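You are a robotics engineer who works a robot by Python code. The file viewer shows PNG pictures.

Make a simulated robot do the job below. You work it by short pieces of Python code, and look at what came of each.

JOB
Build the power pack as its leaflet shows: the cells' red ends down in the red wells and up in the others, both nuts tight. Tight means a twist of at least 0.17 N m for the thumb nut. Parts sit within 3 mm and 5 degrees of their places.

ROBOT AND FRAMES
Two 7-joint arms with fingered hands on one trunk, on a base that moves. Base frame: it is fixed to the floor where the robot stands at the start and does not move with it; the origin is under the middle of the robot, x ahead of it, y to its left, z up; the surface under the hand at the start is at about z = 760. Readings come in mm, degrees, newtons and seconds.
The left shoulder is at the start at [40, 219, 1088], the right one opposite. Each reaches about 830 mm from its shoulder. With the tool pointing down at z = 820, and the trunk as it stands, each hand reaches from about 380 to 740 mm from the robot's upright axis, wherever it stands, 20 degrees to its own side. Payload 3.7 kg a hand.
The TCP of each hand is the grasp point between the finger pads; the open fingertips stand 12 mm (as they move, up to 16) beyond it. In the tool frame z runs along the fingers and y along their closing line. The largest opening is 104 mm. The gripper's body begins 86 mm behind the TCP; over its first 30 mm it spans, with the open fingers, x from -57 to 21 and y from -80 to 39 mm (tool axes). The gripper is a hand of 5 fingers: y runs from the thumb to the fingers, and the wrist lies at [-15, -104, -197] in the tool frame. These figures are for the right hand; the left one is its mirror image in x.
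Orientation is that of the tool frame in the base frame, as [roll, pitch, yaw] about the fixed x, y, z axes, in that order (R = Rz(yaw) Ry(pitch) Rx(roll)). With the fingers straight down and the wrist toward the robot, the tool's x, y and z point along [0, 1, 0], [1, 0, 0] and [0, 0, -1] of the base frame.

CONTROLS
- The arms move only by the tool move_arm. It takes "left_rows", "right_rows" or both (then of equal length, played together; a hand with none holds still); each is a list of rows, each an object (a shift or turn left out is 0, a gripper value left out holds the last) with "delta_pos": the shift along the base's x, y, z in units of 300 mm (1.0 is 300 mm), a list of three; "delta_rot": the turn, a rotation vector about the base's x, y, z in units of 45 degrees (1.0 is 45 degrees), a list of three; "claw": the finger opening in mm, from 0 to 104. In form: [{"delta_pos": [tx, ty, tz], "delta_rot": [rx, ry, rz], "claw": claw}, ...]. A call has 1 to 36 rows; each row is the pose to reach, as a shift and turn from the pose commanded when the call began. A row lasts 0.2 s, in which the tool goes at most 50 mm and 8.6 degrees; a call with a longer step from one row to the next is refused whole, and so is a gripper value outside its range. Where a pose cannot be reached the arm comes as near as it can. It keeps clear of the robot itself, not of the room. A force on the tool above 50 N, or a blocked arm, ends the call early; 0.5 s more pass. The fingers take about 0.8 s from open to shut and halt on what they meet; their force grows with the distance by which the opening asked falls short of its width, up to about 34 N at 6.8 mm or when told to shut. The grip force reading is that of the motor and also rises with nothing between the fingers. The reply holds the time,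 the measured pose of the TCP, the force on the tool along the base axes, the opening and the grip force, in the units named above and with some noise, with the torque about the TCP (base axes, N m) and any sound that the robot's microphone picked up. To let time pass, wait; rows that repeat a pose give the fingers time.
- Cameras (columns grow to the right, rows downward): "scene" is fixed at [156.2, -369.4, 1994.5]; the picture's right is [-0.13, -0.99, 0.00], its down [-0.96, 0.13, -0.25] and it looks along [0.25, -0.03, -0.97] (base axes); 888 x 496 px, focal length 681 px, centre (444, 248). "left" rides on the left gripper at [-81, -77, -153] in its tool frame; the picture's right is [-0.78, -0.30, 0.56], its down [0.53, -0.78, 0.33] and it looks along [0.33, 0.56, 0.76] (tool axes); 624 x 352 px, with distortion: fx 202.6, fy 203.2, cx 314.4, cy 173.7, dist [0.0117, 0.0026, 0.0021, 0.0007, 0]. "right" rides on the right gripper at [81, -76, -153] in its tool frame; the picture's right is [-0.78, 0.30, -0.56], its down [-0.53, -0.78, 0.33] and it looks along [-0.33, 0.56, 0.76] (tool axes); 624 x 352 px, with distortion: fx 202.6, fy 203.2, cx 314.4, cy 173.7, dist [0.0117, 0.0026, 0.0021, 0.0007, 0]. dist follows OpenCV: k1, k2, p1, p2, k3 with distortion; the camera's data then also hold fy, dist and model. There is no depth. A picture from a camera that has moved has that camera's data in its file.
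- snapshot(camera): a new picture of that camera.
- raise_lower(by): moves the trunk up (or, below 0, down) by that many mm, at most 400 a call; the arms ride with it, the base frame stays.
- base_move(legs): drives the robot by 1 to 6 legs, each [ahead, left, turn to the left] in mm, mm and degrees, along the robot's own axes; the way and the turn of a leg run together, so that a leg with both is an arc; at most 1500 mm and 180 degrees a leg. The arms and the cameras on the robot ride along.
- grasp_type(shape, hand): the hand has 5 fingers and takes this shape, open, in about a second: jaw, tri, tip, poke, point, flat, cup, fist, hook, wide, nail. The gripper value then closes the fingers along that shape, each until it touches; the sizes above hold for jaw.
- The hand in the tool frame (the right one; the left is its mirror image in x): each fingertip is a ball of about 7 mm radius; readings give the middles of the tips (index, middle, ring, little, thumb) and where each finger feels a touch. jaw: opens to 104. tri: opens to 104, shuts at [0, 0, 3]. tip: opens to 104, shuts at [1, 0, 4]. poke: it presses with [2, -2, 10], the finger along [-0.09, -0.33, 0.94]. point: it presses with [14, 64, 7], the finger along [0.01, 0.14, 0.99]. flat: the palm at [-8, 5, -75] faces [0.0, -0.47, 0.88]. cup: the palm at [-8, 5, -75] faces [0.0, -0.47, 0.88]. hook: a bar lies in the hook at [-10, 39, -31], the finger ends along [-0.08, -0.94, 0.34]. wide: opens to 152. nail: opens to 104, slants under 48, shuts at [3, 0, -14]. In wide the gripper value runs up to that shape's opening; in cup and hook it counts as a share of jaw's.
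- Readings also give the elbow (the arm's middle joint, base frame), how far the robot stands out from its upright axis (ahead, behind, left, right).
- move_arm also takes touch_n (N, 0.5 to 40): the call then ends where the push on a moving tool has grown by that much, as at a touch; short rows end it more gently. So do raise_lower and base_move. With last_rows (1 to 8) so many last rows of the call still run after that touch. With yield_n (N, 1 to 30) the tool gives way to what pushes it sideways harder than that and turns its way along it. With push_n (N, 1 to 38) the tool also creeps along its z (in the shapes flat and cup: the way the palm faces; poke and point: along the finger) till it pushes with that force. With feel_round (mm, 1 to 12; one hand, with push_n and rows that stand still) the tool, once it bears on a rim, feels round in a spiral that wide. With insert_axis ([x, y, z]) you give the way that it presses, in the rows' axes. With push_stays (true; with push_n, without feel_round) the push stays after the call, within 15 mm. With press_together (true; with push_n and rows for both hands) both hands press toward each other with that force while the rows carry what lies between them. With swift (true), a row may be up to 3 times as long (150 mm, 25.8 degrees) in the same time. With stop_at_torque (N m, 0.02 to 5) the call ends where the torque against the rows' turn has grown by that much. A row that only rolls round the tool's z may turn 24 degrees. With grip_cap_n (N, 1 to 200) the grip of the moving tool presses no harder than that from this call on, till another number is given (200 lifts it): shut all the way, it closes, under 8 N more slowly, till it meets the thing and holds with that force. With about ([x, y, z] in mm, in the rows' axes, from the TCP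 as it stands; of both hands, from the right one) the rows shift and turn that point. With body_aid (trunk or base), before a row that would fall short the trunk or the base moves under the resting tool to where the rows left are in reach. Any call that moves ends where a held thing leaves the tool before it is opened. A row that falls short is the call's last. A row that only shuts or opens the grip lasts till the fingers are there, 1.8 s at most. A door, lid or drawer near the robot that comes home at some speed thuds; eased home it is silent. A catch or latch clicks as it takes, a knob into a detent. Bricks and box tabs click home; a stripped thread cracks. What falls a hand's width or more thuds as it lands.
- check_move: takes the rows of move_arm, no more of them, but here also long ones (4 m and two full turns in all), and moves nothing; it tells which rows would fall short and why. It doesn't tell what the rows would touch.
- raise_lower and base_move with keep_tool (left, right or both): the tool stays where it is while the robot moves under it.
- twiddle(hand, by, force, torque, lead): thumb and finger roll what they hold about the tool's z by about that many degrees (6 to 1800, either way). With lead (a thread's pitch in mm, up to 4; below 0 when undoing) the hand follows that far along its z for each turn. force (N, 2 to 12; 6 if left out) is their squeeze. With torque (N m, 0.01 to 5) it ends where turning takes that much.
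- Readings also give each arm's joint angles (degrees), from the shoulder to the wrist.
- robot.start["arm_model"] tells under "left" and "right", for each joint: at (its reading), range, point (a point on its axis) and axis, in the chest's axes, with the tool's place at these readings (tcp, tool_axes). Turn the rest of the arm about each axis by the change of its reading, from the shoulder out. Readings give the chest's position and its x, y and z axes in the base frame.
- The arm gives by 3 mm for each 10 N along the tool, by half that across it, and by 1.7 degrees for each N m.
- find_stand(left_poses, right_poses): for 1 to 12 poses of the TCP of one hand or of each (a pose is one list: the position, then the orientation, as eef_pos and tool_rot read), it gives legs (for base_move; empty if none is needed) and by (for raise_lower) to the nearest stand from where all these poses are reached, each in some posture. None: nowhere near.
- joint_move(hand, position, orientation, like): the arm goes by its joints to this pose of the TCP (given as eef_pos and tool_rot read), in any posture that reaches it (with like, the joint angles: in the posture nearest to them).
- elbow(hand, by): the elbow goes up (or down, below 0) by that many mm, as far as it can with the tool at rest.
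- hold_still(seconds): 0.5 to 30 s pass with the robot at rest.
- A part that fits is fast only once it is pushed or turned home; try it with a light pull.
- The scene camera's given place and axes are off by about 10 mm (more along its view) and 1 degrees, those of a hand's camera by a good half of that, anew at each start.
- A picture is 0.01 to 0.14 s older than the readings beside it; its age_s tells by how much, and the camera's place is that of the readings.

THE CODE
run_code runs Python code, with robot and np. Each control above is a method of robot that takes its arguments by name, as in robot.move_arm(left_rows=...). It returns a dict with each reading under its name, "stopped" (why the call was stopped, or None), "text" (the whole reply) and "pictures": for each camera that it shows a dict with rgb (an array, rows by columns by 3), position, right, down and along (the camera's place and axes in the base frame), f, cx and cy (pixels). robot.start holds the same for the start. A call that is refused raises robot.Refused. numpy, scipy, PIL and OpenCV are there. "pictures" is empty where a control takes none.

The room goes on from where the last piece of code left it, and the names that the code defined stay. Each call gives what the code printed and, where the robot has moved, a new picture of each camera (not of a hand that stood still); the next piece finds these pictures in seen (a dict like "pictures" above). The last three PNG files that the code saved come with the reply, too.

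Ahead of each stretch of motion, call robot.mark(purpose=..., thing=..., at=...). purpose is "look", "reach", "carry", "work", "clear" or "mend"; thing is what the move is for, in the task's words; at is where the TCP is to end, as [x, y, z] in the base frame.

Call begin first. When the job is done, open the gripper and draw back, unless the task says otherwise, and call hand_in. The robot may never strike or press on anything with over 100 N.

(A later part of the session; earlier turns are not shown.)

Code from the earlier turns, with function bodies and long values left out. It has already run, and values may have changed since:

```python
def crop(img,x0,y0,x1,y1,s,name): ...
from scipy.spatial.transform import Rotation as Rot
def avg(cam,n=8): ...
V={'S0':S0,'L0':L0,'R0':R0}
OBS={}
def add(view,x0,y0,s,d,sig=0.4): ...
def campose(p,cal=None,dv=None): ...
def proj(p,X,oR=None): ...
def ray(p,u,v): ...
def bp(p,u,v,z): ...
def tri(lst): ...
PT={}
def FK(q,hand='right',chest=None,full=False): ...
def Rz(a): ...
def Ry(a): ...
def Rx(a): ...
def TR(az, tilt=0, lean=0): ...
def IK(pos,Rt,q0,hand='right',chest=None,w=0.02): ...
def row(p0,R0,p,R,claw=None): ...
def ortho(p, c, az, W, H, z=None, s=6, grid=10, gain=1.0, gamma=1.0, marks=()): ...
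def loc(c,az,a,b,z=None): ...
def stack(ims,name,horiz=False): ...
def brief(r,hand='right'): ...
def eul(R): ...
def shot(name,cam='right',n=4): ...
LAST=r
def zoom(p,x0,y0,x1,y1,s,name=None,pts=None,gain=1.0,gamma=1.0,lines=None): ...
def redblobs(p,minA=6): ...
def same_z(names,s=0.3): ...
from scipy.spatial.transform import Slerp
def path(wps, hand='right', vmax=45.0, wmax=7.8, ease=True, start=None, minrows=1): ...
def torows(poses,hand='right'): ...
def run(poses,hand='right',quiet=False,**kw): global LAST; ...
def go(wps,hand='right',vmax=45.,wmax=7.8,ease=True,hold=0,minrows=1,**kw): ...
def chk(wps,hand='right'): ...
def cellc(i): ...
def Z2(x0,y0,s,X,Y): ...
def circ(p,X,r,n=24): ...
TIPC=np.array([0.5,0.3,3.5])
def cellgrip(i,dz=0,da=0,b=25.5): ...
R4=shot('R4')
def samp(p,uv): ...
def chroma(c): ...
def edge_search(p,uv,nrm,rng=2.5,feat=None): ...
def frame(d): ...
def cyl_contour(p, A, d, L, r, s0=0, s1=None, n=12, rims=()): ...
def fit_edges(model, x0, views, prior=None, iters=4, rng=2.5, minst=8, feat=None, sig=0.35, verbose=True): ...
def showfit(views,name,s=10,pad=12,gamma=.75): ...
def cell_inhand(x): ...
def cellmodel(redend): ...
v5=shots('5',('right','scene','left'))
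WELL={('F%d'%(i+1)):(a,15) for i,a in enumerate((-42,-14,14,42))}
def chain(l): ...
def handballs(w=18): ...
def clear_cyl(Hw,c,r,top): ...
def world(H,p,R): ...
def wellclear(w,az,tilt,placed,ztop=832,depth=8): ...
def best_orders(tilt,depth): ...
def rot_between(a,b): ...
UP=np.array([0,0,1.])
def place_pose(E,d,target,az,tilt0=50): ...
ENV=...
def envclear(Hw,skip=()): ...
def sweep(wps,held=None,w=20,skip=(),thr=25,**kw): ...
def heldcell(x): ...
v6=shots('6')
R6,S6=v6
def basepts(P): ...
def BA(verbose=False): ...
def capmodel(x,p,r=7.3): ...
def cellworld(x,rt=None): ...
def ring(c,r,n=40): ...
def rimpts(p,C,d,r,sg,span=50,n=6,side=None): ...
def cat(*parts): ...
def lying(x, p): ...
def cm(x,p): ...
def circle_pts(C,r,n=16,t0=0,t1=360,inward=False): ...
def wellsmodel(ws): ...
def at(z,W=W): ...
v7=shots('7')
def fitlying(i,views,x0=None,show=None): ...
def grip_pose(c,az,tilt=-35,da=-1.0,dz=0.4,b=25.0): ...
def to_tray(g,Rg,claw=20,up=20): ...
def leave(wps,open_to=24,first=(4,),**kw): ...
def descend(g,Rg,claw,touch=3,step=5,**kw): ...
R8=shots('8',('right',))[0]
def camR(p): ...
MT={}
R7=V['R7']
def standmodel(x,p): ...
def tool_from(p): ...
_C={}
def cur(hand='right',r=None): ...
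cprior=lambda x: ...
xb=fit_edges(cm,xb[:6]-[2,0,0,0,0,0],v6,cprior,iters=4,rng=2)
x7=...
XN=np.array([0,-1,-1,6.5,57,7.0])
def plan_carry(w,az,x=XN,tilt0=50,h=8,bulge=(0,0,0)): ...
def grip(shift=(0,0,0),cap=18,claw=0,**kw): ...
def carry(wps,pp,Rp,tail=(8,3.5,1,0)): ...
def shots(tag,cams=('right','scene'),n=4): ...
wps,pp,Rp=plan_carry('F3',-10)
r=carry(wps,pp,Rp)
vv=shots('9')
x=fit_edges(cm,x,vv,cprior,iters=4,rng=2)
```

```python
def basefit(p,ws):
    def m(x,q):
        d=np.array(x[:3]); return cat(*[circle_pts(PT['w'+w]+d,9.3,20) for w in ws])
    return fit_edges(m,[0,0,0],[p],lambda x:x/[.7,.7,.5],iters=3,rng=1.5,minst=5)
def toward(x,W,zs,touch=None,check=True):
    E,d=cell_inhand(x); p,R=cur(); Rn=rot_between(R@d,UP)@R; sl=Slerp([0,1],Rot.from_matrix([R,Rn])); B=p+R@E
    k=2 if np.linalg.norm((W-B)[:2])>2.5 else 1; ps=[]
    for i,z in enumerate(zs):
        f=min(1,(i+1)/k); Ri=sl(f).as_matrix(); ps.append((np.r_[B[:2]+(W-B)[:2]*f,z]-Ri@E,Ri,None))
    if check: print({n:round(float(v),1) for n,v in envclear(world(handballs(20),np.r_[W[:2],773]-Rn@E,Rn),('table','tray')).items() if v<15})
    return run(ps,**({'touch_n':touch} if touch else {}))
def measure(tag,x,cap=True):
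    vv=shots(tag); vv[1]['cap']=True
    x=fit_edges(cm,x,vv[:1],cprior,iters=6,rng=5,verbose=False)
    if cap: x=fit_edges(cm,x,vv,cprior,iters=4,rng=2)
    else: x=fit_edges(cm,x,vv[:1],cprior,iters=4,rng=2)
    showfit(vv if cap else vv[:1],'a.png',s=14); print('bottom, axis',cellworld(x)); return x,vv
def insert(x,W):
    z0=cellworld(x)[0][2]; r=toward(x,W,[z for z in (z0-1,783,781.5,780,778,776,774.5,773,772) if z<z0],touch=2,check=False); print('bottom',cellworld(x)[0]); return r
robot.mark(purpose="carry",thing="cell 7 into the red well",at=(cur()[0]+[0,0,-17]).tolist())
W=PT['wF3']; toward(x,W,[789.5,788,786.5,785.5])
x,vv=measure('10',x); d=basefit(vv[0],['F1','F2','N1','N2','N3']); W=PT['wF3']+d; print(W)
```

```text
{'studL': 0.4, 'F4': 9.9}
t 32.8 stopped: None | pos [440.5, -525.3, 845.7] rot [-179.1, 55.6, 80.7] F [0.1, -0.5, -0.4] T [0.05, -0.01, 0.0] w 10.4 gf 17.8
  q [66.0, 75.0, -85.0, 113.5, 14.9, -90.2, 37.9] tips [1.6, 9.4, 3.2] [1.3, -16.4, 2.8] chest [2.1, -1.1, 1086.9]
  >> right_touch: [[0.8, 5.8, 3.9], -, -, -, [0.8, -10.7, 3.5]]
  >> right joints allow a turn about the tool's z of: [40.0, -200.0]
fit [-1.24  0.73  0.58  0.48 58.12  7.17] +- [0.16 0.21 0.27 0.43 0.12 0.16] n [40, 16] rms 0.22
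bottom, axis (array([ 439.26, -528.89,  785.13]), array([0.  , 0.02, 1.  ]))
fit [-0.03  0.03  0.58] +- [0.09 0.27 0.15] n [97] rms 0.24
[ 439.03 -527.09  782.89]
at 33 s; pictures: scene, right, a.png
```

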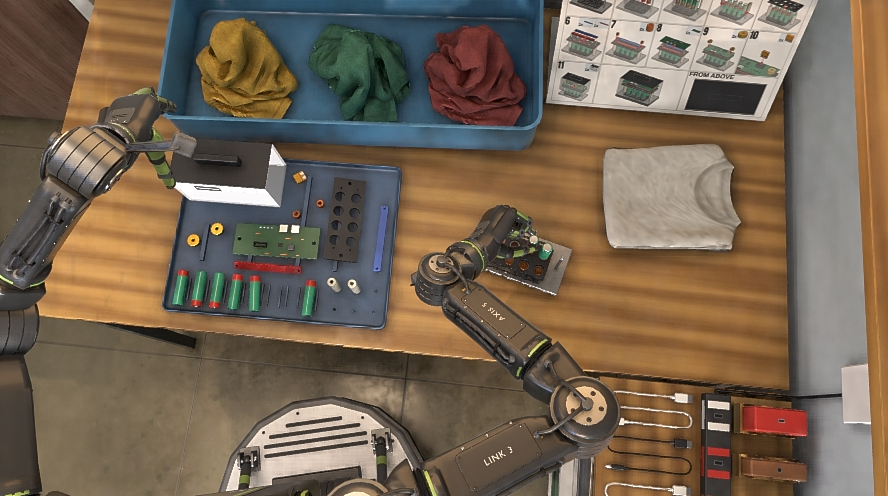

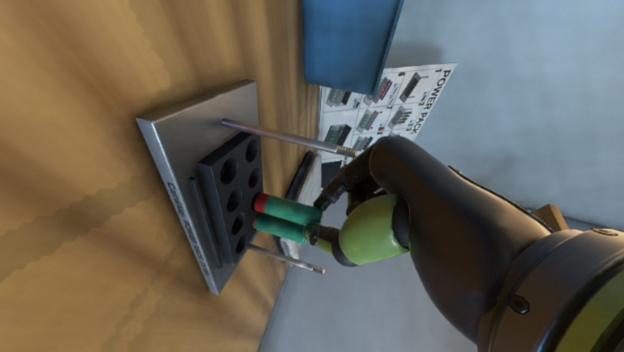

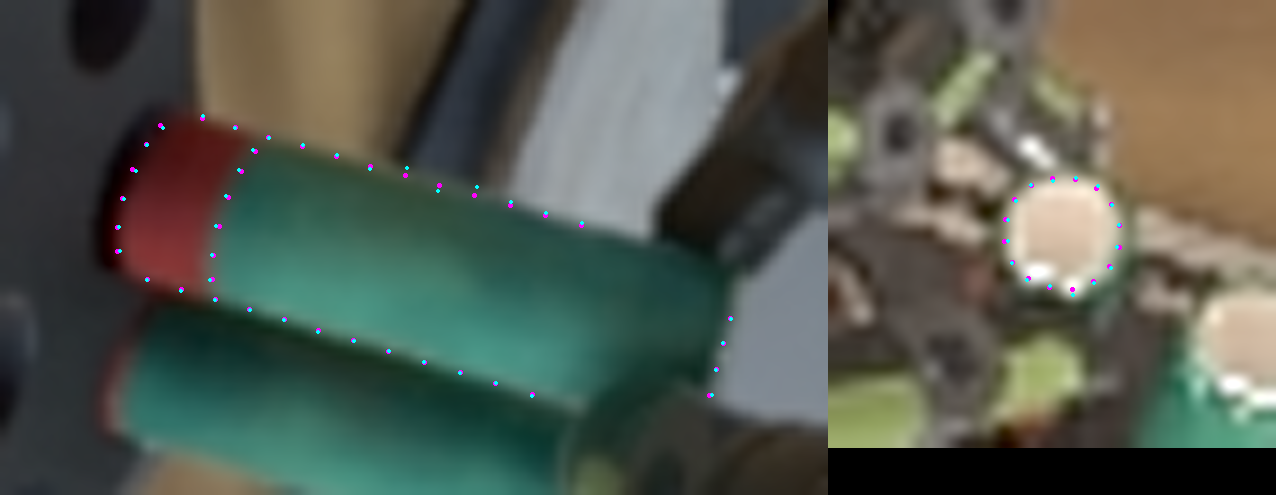

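```python
def insert(x,W,yaw=0,zend=772):
    E,d=cell_inhand(x); p,R=cur(); Rn=rot_between(R@d,UP)@R; z0=(p+R@E)[2]; ps=[]
    for z in [z0-.7]+[z for z in (783.5,782.2,781,779.5,778,776,774.5,773,772) if zend<=z<z0-1.2]:
        Ri=Rz(yaw*np.clip((780-z)/5.5,0,1))@Rn; ps.append((np.r_[W[:2],z]-Ri@E,Ri,None))
    r=run(ps,touch_n=2); print('bottom',cellworld(x)[0]); return r
xm=x.copy(); xm[1]-=0.35; xm[3]-=0.2
E,d=cell_inhand(xm); p,R=cur(); Rn=rot_between(R@d,UP)@R
for yw in (-12,-8,-4,0,4,8): print(yw,{n:round(float(v),1) for n,v in envclear(world(handballs(22),np.r_[W[:2],773]-Rz(yw)@Rn@E,Rz(yw)@Rn),('table','tray')).items() if v<15})
```

```text
-12 {'studL': 7.7, 'F4': 14.6}
-8 {'studL': 5.3, 'F4': 13.5}
-4 {'studL': 3.2, 'F4': 12.3}
0 {'studL': 1.3, 'F4': 11.1}
4 {'studL': -0.5, 'F4': 9.9}
8 {'studL': -1.2, 'F4': 8.7}
at 33 s; pictures: none, as the robot has not moved
```

```python
r=insert(xm,W,yaw=-7)
vv=shots('11'); zoom(vv[0],220,130,400,290,8,'b.png',gamma=.55)
```

```text
t 35.4 stopped: stopped in row 10 (right hand): the force on the tool changed by as much as was asked; the commanded pose now lies on the row's line, as far along as the tool got | pos [440.5, -525.5, 835.2] rot [-178.7, 54.5, 74.1] F [0.3, -0.2, -1.0] T [0.04, -0.06, -0.02] w 9.9 gf 18.3
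  q [65.3, 71.0, -83.9, 108.9, 17.0, -95.0, 41.2] tips [1.6, 9.4, 3.2] [0.2, -15.6, 3.5] chest [2.2, -1.0, 1086.8]
  >> right_touch: [[0.4, 5.6, 3.4], -, -, -, [0.0, -10.2, 3.8]]
  >> right joints allow a turn about the tool's z of: [30.0, -180.0]
  >> stopped in row 10 (right hand): the force on the tool changed by as much as was asked; the commanded pose now lies on the row's line, as far along as the tool got
bottom [ 438.15 -527.4   773.7 ]
at 35 s; pictures: scene, right, b.png
```

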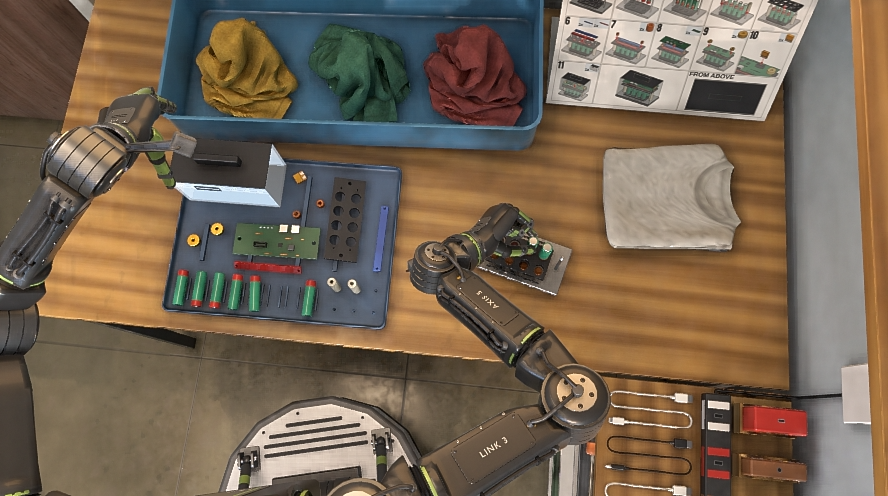

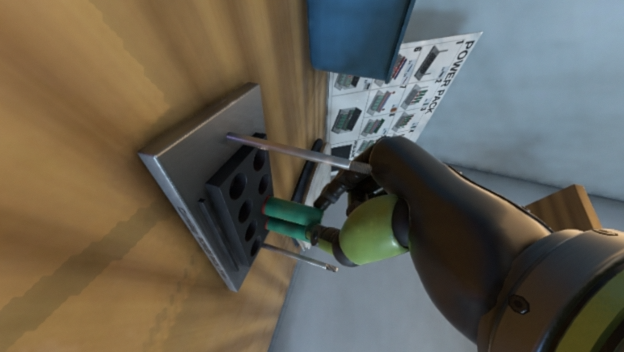

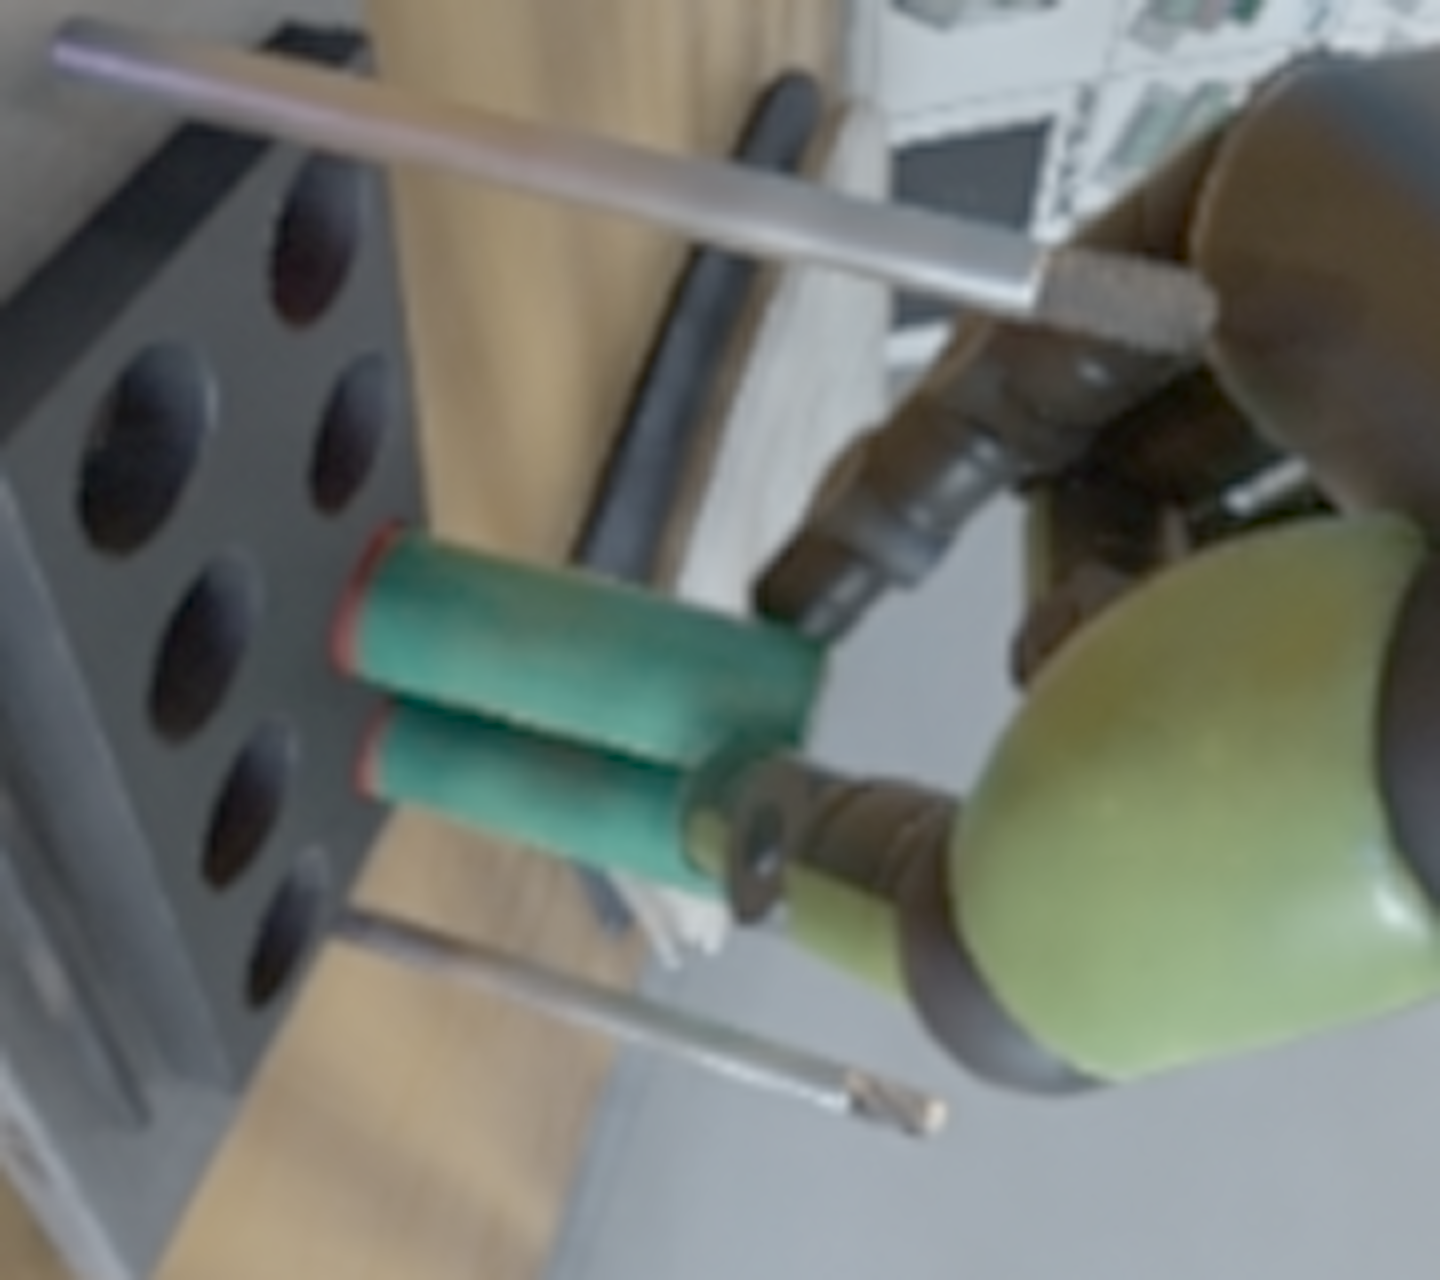

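```python
ENV['F3']=('c',PT['wF3'],9,837.5)
def scan(w,placed,tilt=55,azs=range(-50,126,5),zb=773,op=21):
    out=[];H=handballs(op)
    for az in azs:
        R=TR(az,tilt); p=np.r_[PT['w'+w][:2],zb+57.5]-R@TIPC; Hw=world(H,p,R)
        cs=min(clear_cyl(Hw,PT[s],3,864) for s in ('studL','studR')); cc=min([clear_cyl(Hw,PT['w'+k],9,837.5) for k in placed]+[99]); out.append('%d:%d/%d'%(az,round(cs),round(cc)))
    print(w,tilt,' '.join(out))
scan('F1',['F3','F4']); scan('F2',['F3','F4']); scan('F2',['F1','F3','F4']); scan('F1',['F2','F3','F4'])
q0=LAST['right_joint angles']
for az in (-45,-35,100,110,120):
    print(az,IK(np.r_[PT['wF1'][:2],833],TR(az,55),q0 if az<0 else [6,59,18,63,114,-94,-150]))
S=vv[1]; c2,az2=fitlying(2,[S,R8]); c3,az3=fitlying(3,[S,R8]); c2,az2=fitlying(2,[R4,R8]); c3,az3=fitlying(3,[R4,R8]); print(c2,c3)
```

```text
F1 55 -50:-10/36 -45:-8/38 -40:-5/39 -35:-3/41 -30:-1/42 -25:0/41 -20:-3/39 -15:-5/37 -10:-7/36 -5:-7/34 0:-7/32 5:-5/31 10:-4/29 15:-2/28 20:-2/26 25:-3/25 30:-4/23 35:-6/22 40:-8/21 45:-8/20 50:-8/19 55:-8/17 60:-6/16 65:-7/14 70:-7/11 75:-7/9 80:-5/7 85:-3/6 90:-1/4 95:1/3 100:3/2 105:5/2 110:7/3 115:8/4 120:9/5 125:10/7
F2 55 -50:-16/11 -45:-16/12 -40:-13/14 -35:-10/15 -30:-6/16 -25:-2/16 -20:3/14 -15:8/13 -10:10/11 -5:8/10 0:6/8 5:3/6 10:-2/5 15:-6/3 20:-9/1 25:-10/0 30:-9/-2 35:-6/-4 40:-3/-5 45:-1/-6 50:2/-8 55:4/-8 60:8/-9 65:12/-9 70:15/-9 75:18/-9 80:21/-9 85:17/-9 90:12/-9 95:7/-9 100:3/-9 105:0/-8 110:-2/-7 115:-3/-5 120:-2/-3 125:0/-1
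F2 55 -50:-16/1 -45:-16/3 -40:-13/6 -35:-10/8 -30:-6/10 -25:-2/12 -20:3/13 -15:8/12 -10:10/9 -5:8/7 0:6/5 5:3/2 10:-2/0 15:-6/-2 20:-9/-4 25:-10/-7 30:-9/-7 35:-6/-7 40:-3/-7 45:-1/-7 50:2/-8 55:4/-8 60:8/-9 65:12/-9 70:15/-9 75:18/-9 80:21/-9 85:17/-9 90:12/-9 95:7/-9 100:3/-9 105:0/-8 110:-2/-7 115:-3/-5 120:-2/-3 125:0/-1
F1 55 -50:-10/11 -45:-8/12 -40:-5/14 -35:-3/15 -30:-1/16 -25:0/16 -20:-3/14 -15:-5/13 -10:-7/11 -5:-7/10 0:-7/8 5:-5/6 10:-4/5 15:-2/3 20:-2/1 25:-3/0 30:-4/-2 35:-6/-4 40:-8/-5 45:-8/-6 50:-8/-8 55:-8/-8 60:-6/-9 65:-7/-9 70:-7/-9 75:-7/-9 80:-5/-9 85:-3/-9 90:-1/-9 95:1/-9 100:3/-9 105:5/-8 110:7/-7 115:8/-5 120:9/-3 125:10/-1
-45 (array([  91.42,   45.82, -117.58,   82.99,   47.84, -106.9 ,   65.36]), np.float64(0.04724103606888762), np.float64(0.016464208629549507), np.float64(8.097215958372672))
-35 (array([  87.5 ,   51.51, -111.05,   92.04,   37.29, -105.98,   59.97]), np.float64(0.047534619069550144), np.float64(0.017522814976154526), np.float64(9.019954546142941))
100 (array([   4.36,   53.89,   20.44,   76.65,  108.39,  -83.34, -139.85]), np.float64(0.02663175995637454), np.float64(0.017124800110167402), np.float64(31.66095076089306))
110 (array([  14.11,   57.67,    9.44,   65.77,  113.57,  -91.75, -149.57]), np.float64(0.041987930634049646), np.float64(0.025207519019319485), np.float64(22.430796093772983))
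120 (array([  28.27,   60.02,   -6.88,   53.25,  117.3 , -100.59, -159.88]), np.float64(0.07341230922571826), np.float64(0.03949799043287672), np.float64(12.116603679963902))
fit [  1.58   1.68 -12.53] +- [0.13 0.12 0.39] n [46, 46] rms 0.4
fit [  1.56   1.52 -13.01] +- [0.11 0.12 0.36] n [46, 45] rms 0.36
fit [  1.94   1.54 -12.69] +- [0.17 0.1  0.49] n [45, 46] rms 0.47
fit [  1.49   1.42 -12.54] +- [0.1  0.1  0.37] n [44, 44] rms 0.31
[450.76  80.35 774.5 ] [443.38  47.63 774.5 ]
at 35 s; pictures: none, as the robot has not moved
```

```python
def to_tray(g,Rg,claw=20,up=18):
    p,R=cur(); sl=Slerp([0,1],Rot.from_matrix([R,Rg])); f=np.clip((-170-p[1])/(g[1]-p[1]),.3,.8)
    return [(p+[0,0,24],R,24),(np.r_[p[:2]+(g-p)[:2]*.08,900],sl(.08).as_matrix(),24),(np.r_[p[:2]+(g-p)[:2]*f,872],sl(min(.9,f+.1)).as_matrix(),claw),(g+[0,0,up+14],Rg,claw),(g+[0,0,up],Rg,claw)]
g,Rg=grip_pose(c2,az2,da=0.0,dz=1.2); wps=to_tray(g,Rg); sweep(wps,w=23,skip=('tray','table')); t=chk(wps+[(g,Rg)])
q=np.array([60,30,-65,70,111,-82,-35.])
for p_,R_,c_ in path(wps)[-9:]:
    q=IK(p_,R_,q)[0]; pts=FK(q,full=True)[2]; print(p_.round(0),'wrist',pts[5].round(0),'elbow',pts[3].round(0))
```

```text
clear {'studL': (13.1, 0.01), 'F4': (13.2, 0.01), 'F3': (2.3, 0.01), 'cover': (13.4, 1.0)} rows 19
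every row is in reach
[ 460. -207.  877.] wrist [ 454. -251. 1096.] elbow [ 248. -459. 1078.]
[ 462. -171.  872.] wrist [ 472. -235. 1086.] elbow [ 265. -442. 1065.]
[ 465. -127.  867.] wrist [ 490. -207. 1075.] elbow [ 286. -417. 1051.]
[468. -83. 862.] wrist [ 505. -174. 1063.] elbow [ 305. -387. 1037.]
[471. -38. 856.] wrist [ 520. -140. 1049.] elbow [ 321. -353. 1021.]
[473.   6. 847.] wrist [ 535. -105. 1032.] elbow [ 332. -315. 1006.]
[476.  49. 835.] wrist [ 554.  -71. 1007.] elbow [ 339. -270.  990.]
[477.  74. 814.] wrist [574. -55. 969.] elbow [ 338. -229.  976.]
[478.  74. 796.] wrist [577. -55. 949.] elbow [ 335. -220.  969.]
at 35 s; pictures: scene
```

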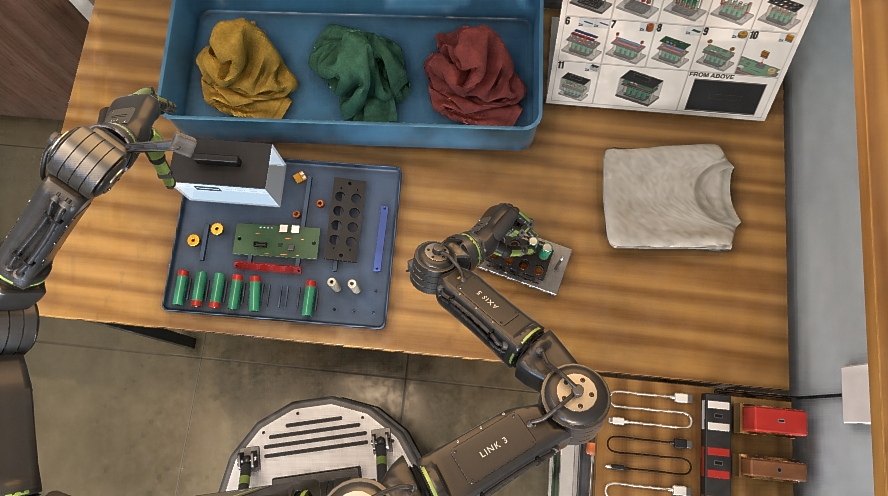

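```python
print({n:round(float(v),1) for n,v in envclear(world(handballs(20),g,Rg),('table','tray')).items() if v<25})
robot.mark(purpose="reach",thing="cell 2",at=g.tolist())
r=leave(wps); print(cur()[0]-g)
r=descend(g,Rg,20); print(cur()[0]-g)
R12=shots('12',('right',))[0]; zoom(R12,230,160,380,290,9,'a.png',gamma=.7)
```

```text
{'cover': 3.7, 'handle': 17.9}
t 40.7 stopped: None | pos [477.7, 76.1, 798.2] rot [-179.7, -34.8, 166.8] F [-0.4, -0.4, 0.2] T [-0.02, -0.01, 0.0] w 20.3 gf 0.0
  q [64.7, 3.3, -61.7, 47.8, 101.7, -80.4, -31.2] tips [0.0, 16.9, 4.0] [-0.1, -18.2, 3.0] chest [3.6, -0.2, 1087.8]
  >> right joints allow a turn about the tool's z of: [130.0, -20.0]
[ 0.45  2.02 19.76]
t 42.0 stopped: None | pos [478.1, 73.0, 778.1] rot [179.8, -34.9, 167.6] F [0.6, 0.3, 0.4] T [0.01, -0.03, 0.01] w 20.2 gf 0.0
  q [63.3, 2.4, -61.5, 44.5, 101.4, -80.2, -35.1] tips [-0.8, 15.5, 4.2] [-0.1, -18.2, 3.0] chest [3.5, -0.1, 1087.9]
  >> right_touch: [[-0.5, 24.2, 0.9], -, -, -, -]
  >> right joints allow a turn about the tool's z of: [130.0, -10.0]
[ 0.78 -0.32 -1.8 ]
at 42 s; pictures: scene, right, a.png
```

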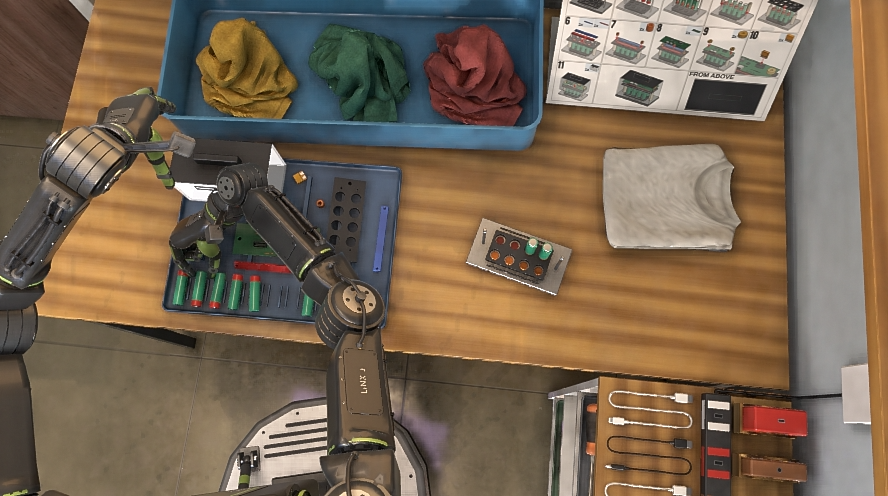

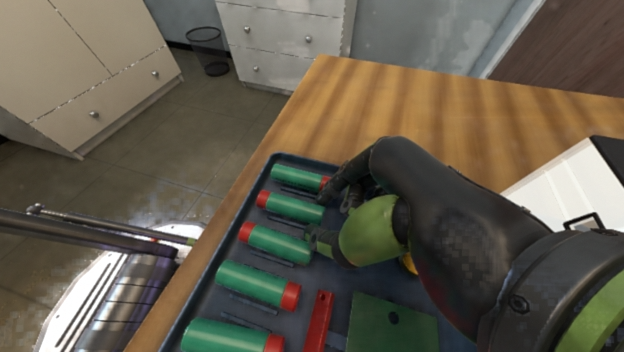

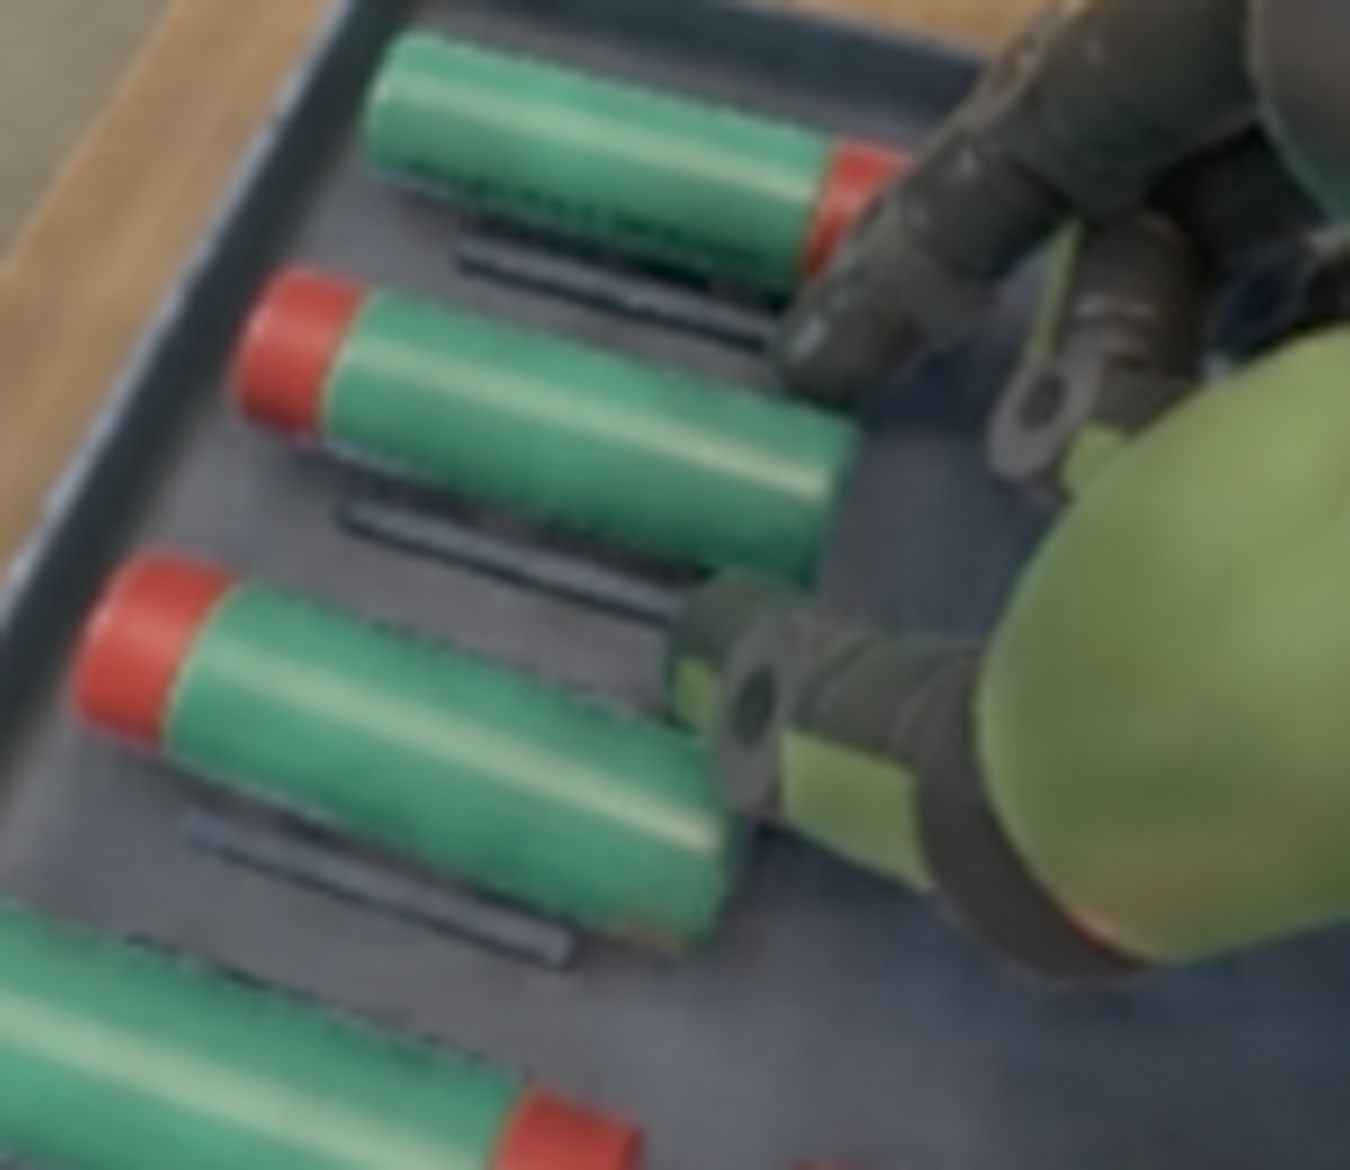

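```python
r=grip((-.6,0,.9)); assert 7<r['right_width']<16
XN=np.array([-.8,-.3,0,1.5,57.5,7.1]); cprior=lambda x:(x-XN)/[1.,1.5,4,6,3,1]
def plan_carry(w,az,x=None,tilt0=54,h=6,fm=.3,zm=890):
    x=XN if x is None else x
    E,d=cell_inhand(x); pp,Rp=place_pose(E,d,PT['w'+w]+[0,0,h],az,tilt0); p,R=cur(); sl=Slerp([0,1],Rot.from_matrix([R,Rp]))
    mid=np.r_[p[:2]+(pp-p)[:2]*fm,zm]
    wps=[(p+[0,0,35],R),(mid,sl(fm+.05).as_matrix()),(np.r_[pp[:2]+(p-pp)[:2]*.14,944],sl(.9).as_matrix()),(pp+[0,0,62],Rp),(pp+[0,0,14],Rp)]
    return wps,pp,Rp
wps,pp,Rp=plan_carry('F1',112); sweep(wps+[(pp,Rp)],heldcell(XN),skip=('tray','table')); t=chk(wps+[(pp-[0,0,15],Rp)])
```

```text
t 43.5 stopped: None | pos [476.6, 71.2, 778.5] rot [179.8, -34.9, 167.5] F [0.0, 0.2, 1.2] T [0.01, 0.01, -0.03] w 10.9 gf 17.8
  q [63.1, 2.8, -61.4, 45.5, 101.3, -80.1, -34.5] tips [0.8, 11.6, 4.1] [0.2, -13.3, 3.2] chest [3.6, 0.0, 1087.8]
  >> right_touch: [[-0.1, 8.1, 5.0], -, -, -, [-0.9, -9.1, 3.2]]
  >> right joints allow a turn about the tool's z of: [130.0, -10.0]
clear {'cover': (7.5, 0.01), 'handle': (20.3, 0.01), 'studL': (5.9, 0.86), 'holder': (3.3, 1.0), 'F3': (17.9, 1.0)} rows 17
every row is in reach
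at 43 s; pictures: scene, right
```

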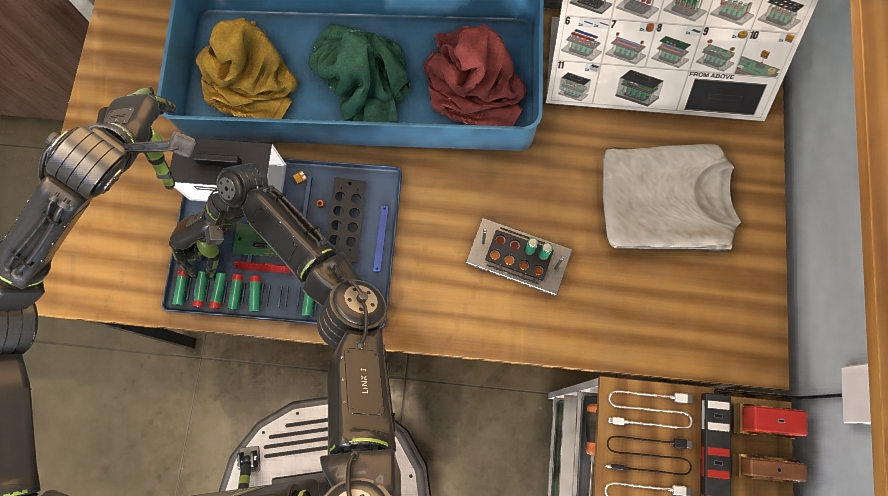

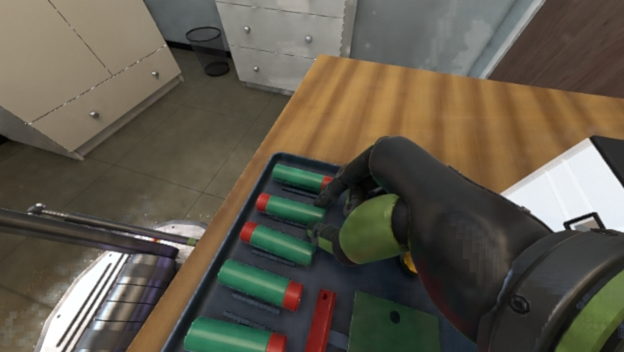

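```python
def plan_carry(w,az,x=None,tilt0=54,h=6,fm=.3,zm=890,hi=86):
    x=XN if x is None else x
    E,d=cell_inhand(x); pp,Rp=place_pose(E,d,PT['w'+w]+[0,0,h],az,tilt0); p,R=cur(); sl=Slerp([0,1],Rot.from_matrix([R,Rp]))
    mid=np.r_[p[:2]+(pp-p)[:2]*fm,zm]; u=(p-pp)[:2]/np.linalg.norm((p-pp)[:2])
    wps=[(p+[0,0,35],R),(mid,sl(fm+.05).as_matrix()),(np.r_[pp[:2]+u*85,948],sl(.9).as_matrix()),(pp+[0,0,hi],Rp),(pp+[0,0,14],Rp)]
    return wps,pp,Rp
wps,pp,Rp=plan_carry('F1',112); sweep(wps+[(pp,Rp)],heldcell(XN),skip=('tray','table'))
robot.mark(purpose="carry",thing="cell 2 to a red well",at=pp.tolist())
r=carry(wps,pp,Rp)
x,vv=measure('13',XN); d=basefit(vv[0],['F2','N1','N2','N3','N4']); W=PT['wF1']+d; print(W)
zoom(vv[0],130,60,400,330,5,'b.png',gamma=.6,lines=[ring(PT['w'+w],9.4) for w in WELL])
```

```text
clear {'cover': (7.5, 0.01), 'handle': (20.4, 0.01), 'studL': (6.4, 0.98), 'holder': (3.3, 1.0), 'F3': (17.9, 1.0)} rows 18
t 49.0 stopped: None | pos [460.6, -478.3, 848.7] rot [179.0, 53.2, -159.0] F [-0.1, -0.4, -1.1] T [0.01, -0.02, 0.01] w 10.8 gf 17.7
  q [18.9, 74.3, -18.1, 67.0, 137.8, -81.5, -155.9] tips [0.8, 11.6, 4.1] [-0.6, -12.9, 2.2] chest [1.1, -2.4, 1087.3]
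  >> right_touch: [[-0.3, 7.8, 5.1], -, -, -, [-1.5, -8.4, 4.1]]
  >> right joints allow a turn about the tool's z of: [160.0, -40.0]
fit [ 0.74 -0.02  0.37  4.42 57.02  7.7 ] +- [0.2  0.3  0.34 0.45 0.14 0.26] n [40, 16] rms 0.36
bottom, axis (array([ 466.63, -474.6 ,  788.05]), array([-0.04, -0.03,  1.  ]))
fit [-2.99 -0.37 -0.06] +- [0.14 0.18 0.16] n [95] rms 0.28
[ 462.69 -478.21  782.25]
at 49 s; pictures: scene, right, a.png, b.png
```

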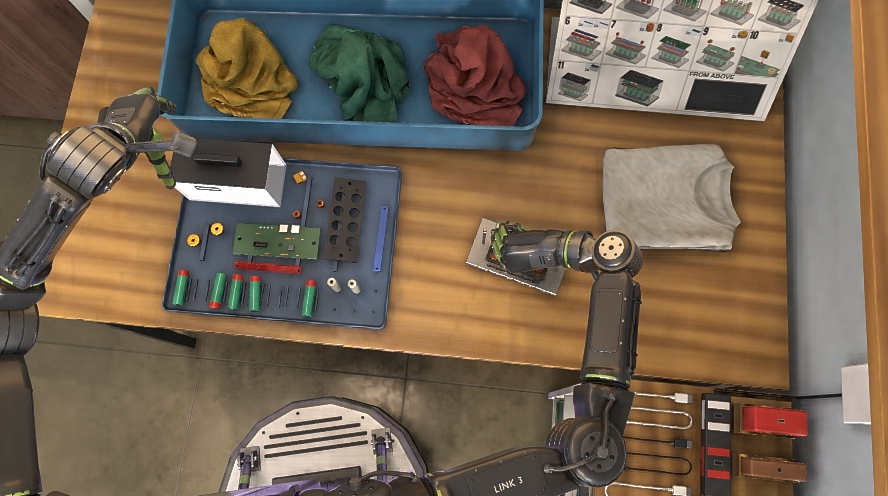

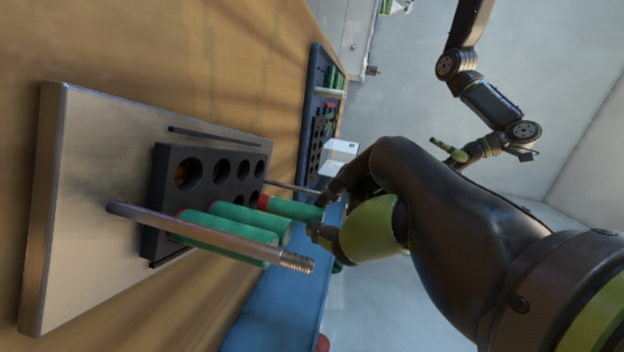

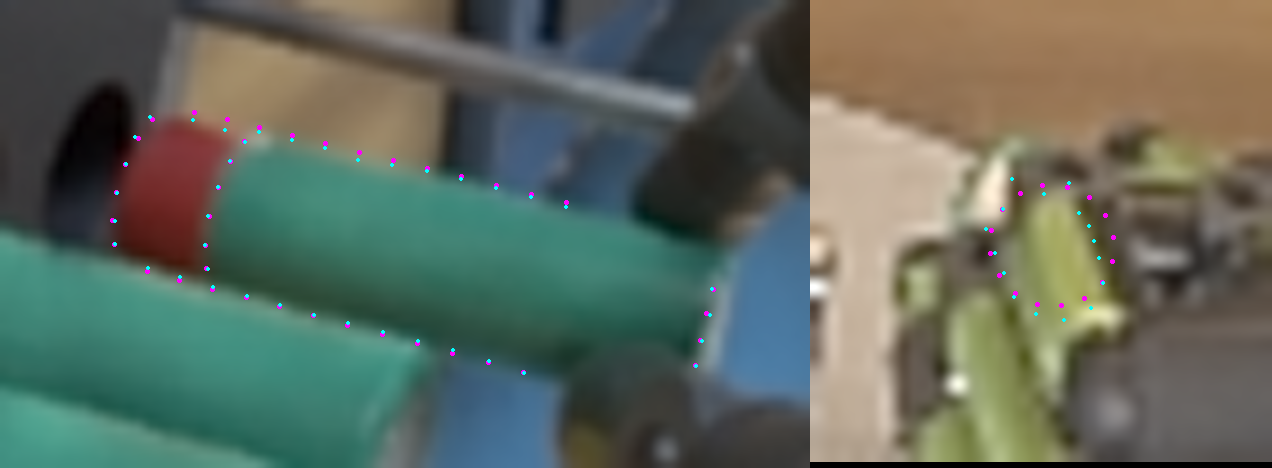

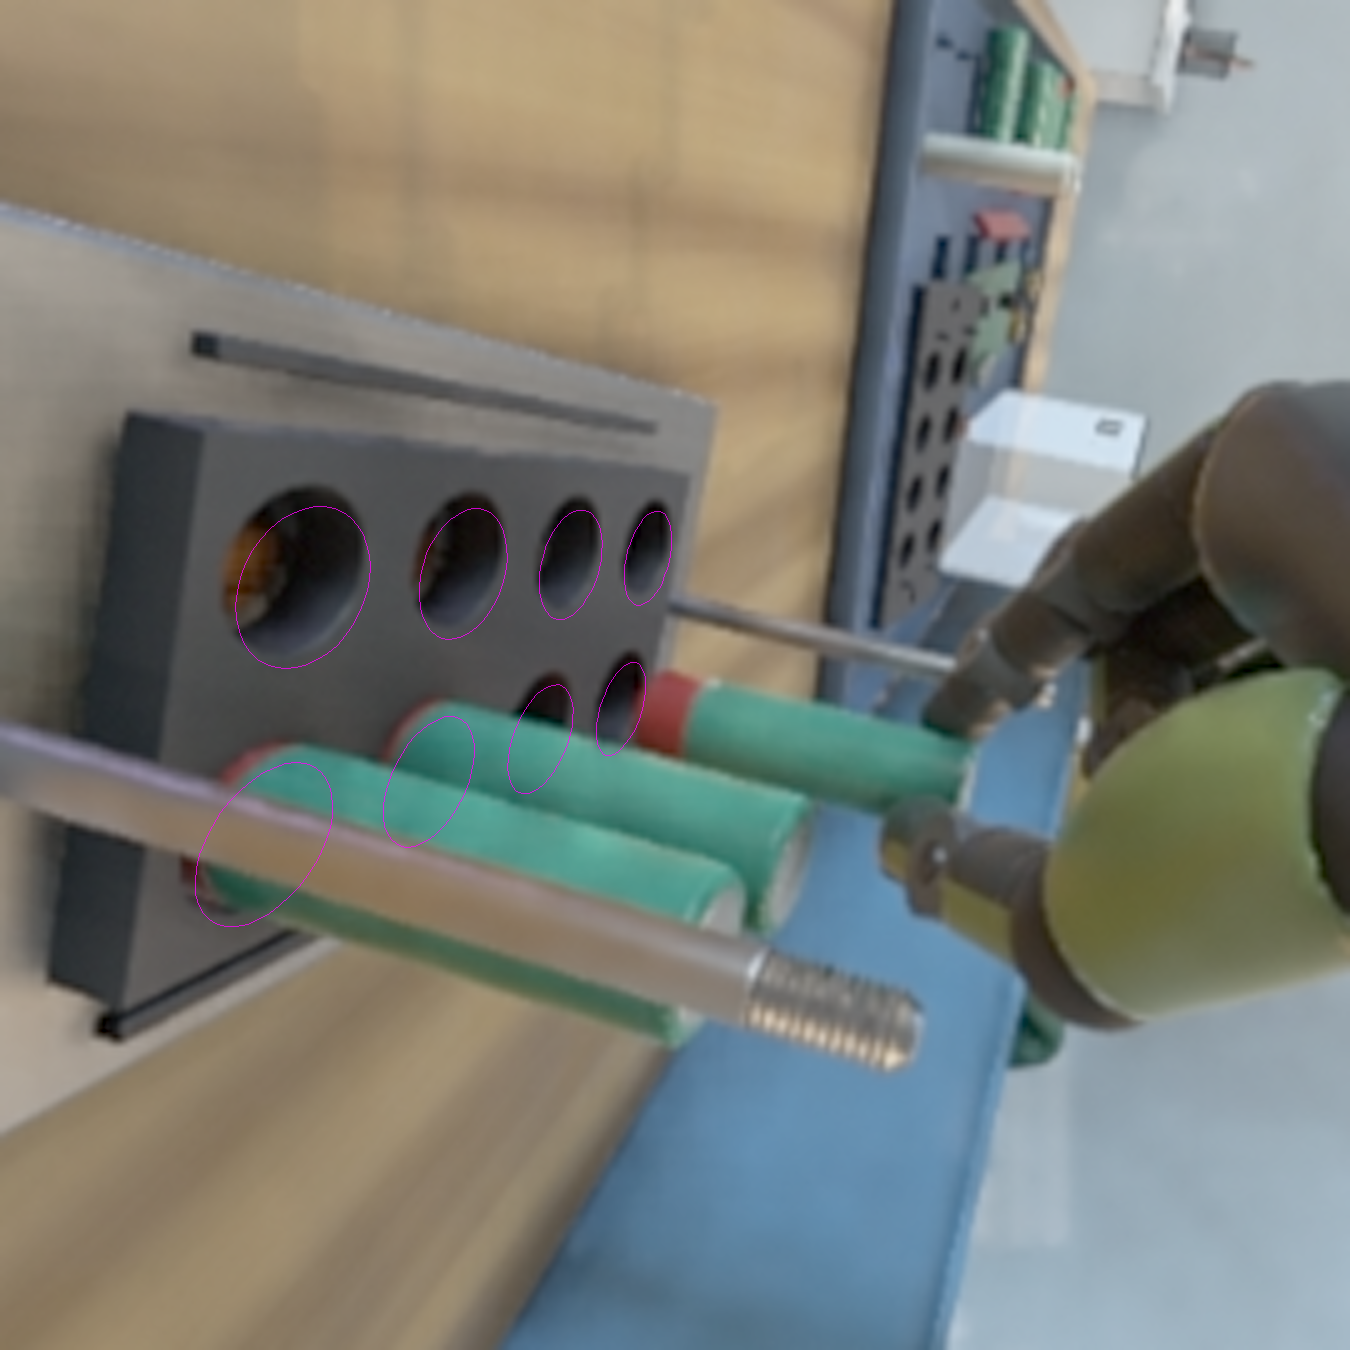

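```python
R13=vv[0]
zoom(R13,10,70,150,120,10,'a.png',gamma=.7); zoom(R13,10,300,150,350,10,'b.png',gamma=.7); zoom(R13,90,180,330,290,7,'c.png',gamma=.7)
def autowells(name,ws,d0=(0,0)):
    p=V[name]
    for w in ws:
        x=fit_edges(lambda x,q:circle_pts(PT['w'+w]+[x[0],x[1],0],x[2],24),[*d0,9.3],[p],lambda x:[(x[2]-9.3)/.2],iters=4,rng=2,minst=5,verbose=False)
        OBS[(name,'w'+w)]=(*proj(p,PT['w'+w]+[x[0],x[1],0])[0],.25)
autowells('R13',['N1','N2','N3','N4'],(-3,-.4)); autowells('R6',list(WELL)); autowells('R7',['F1','F2','F3','N1','N2','N3','N4']); autowells('R10',['F1','F2','N1','N2','N3'])
```

```text
at 49 s; pictures: a.png, b.png, c.png
```

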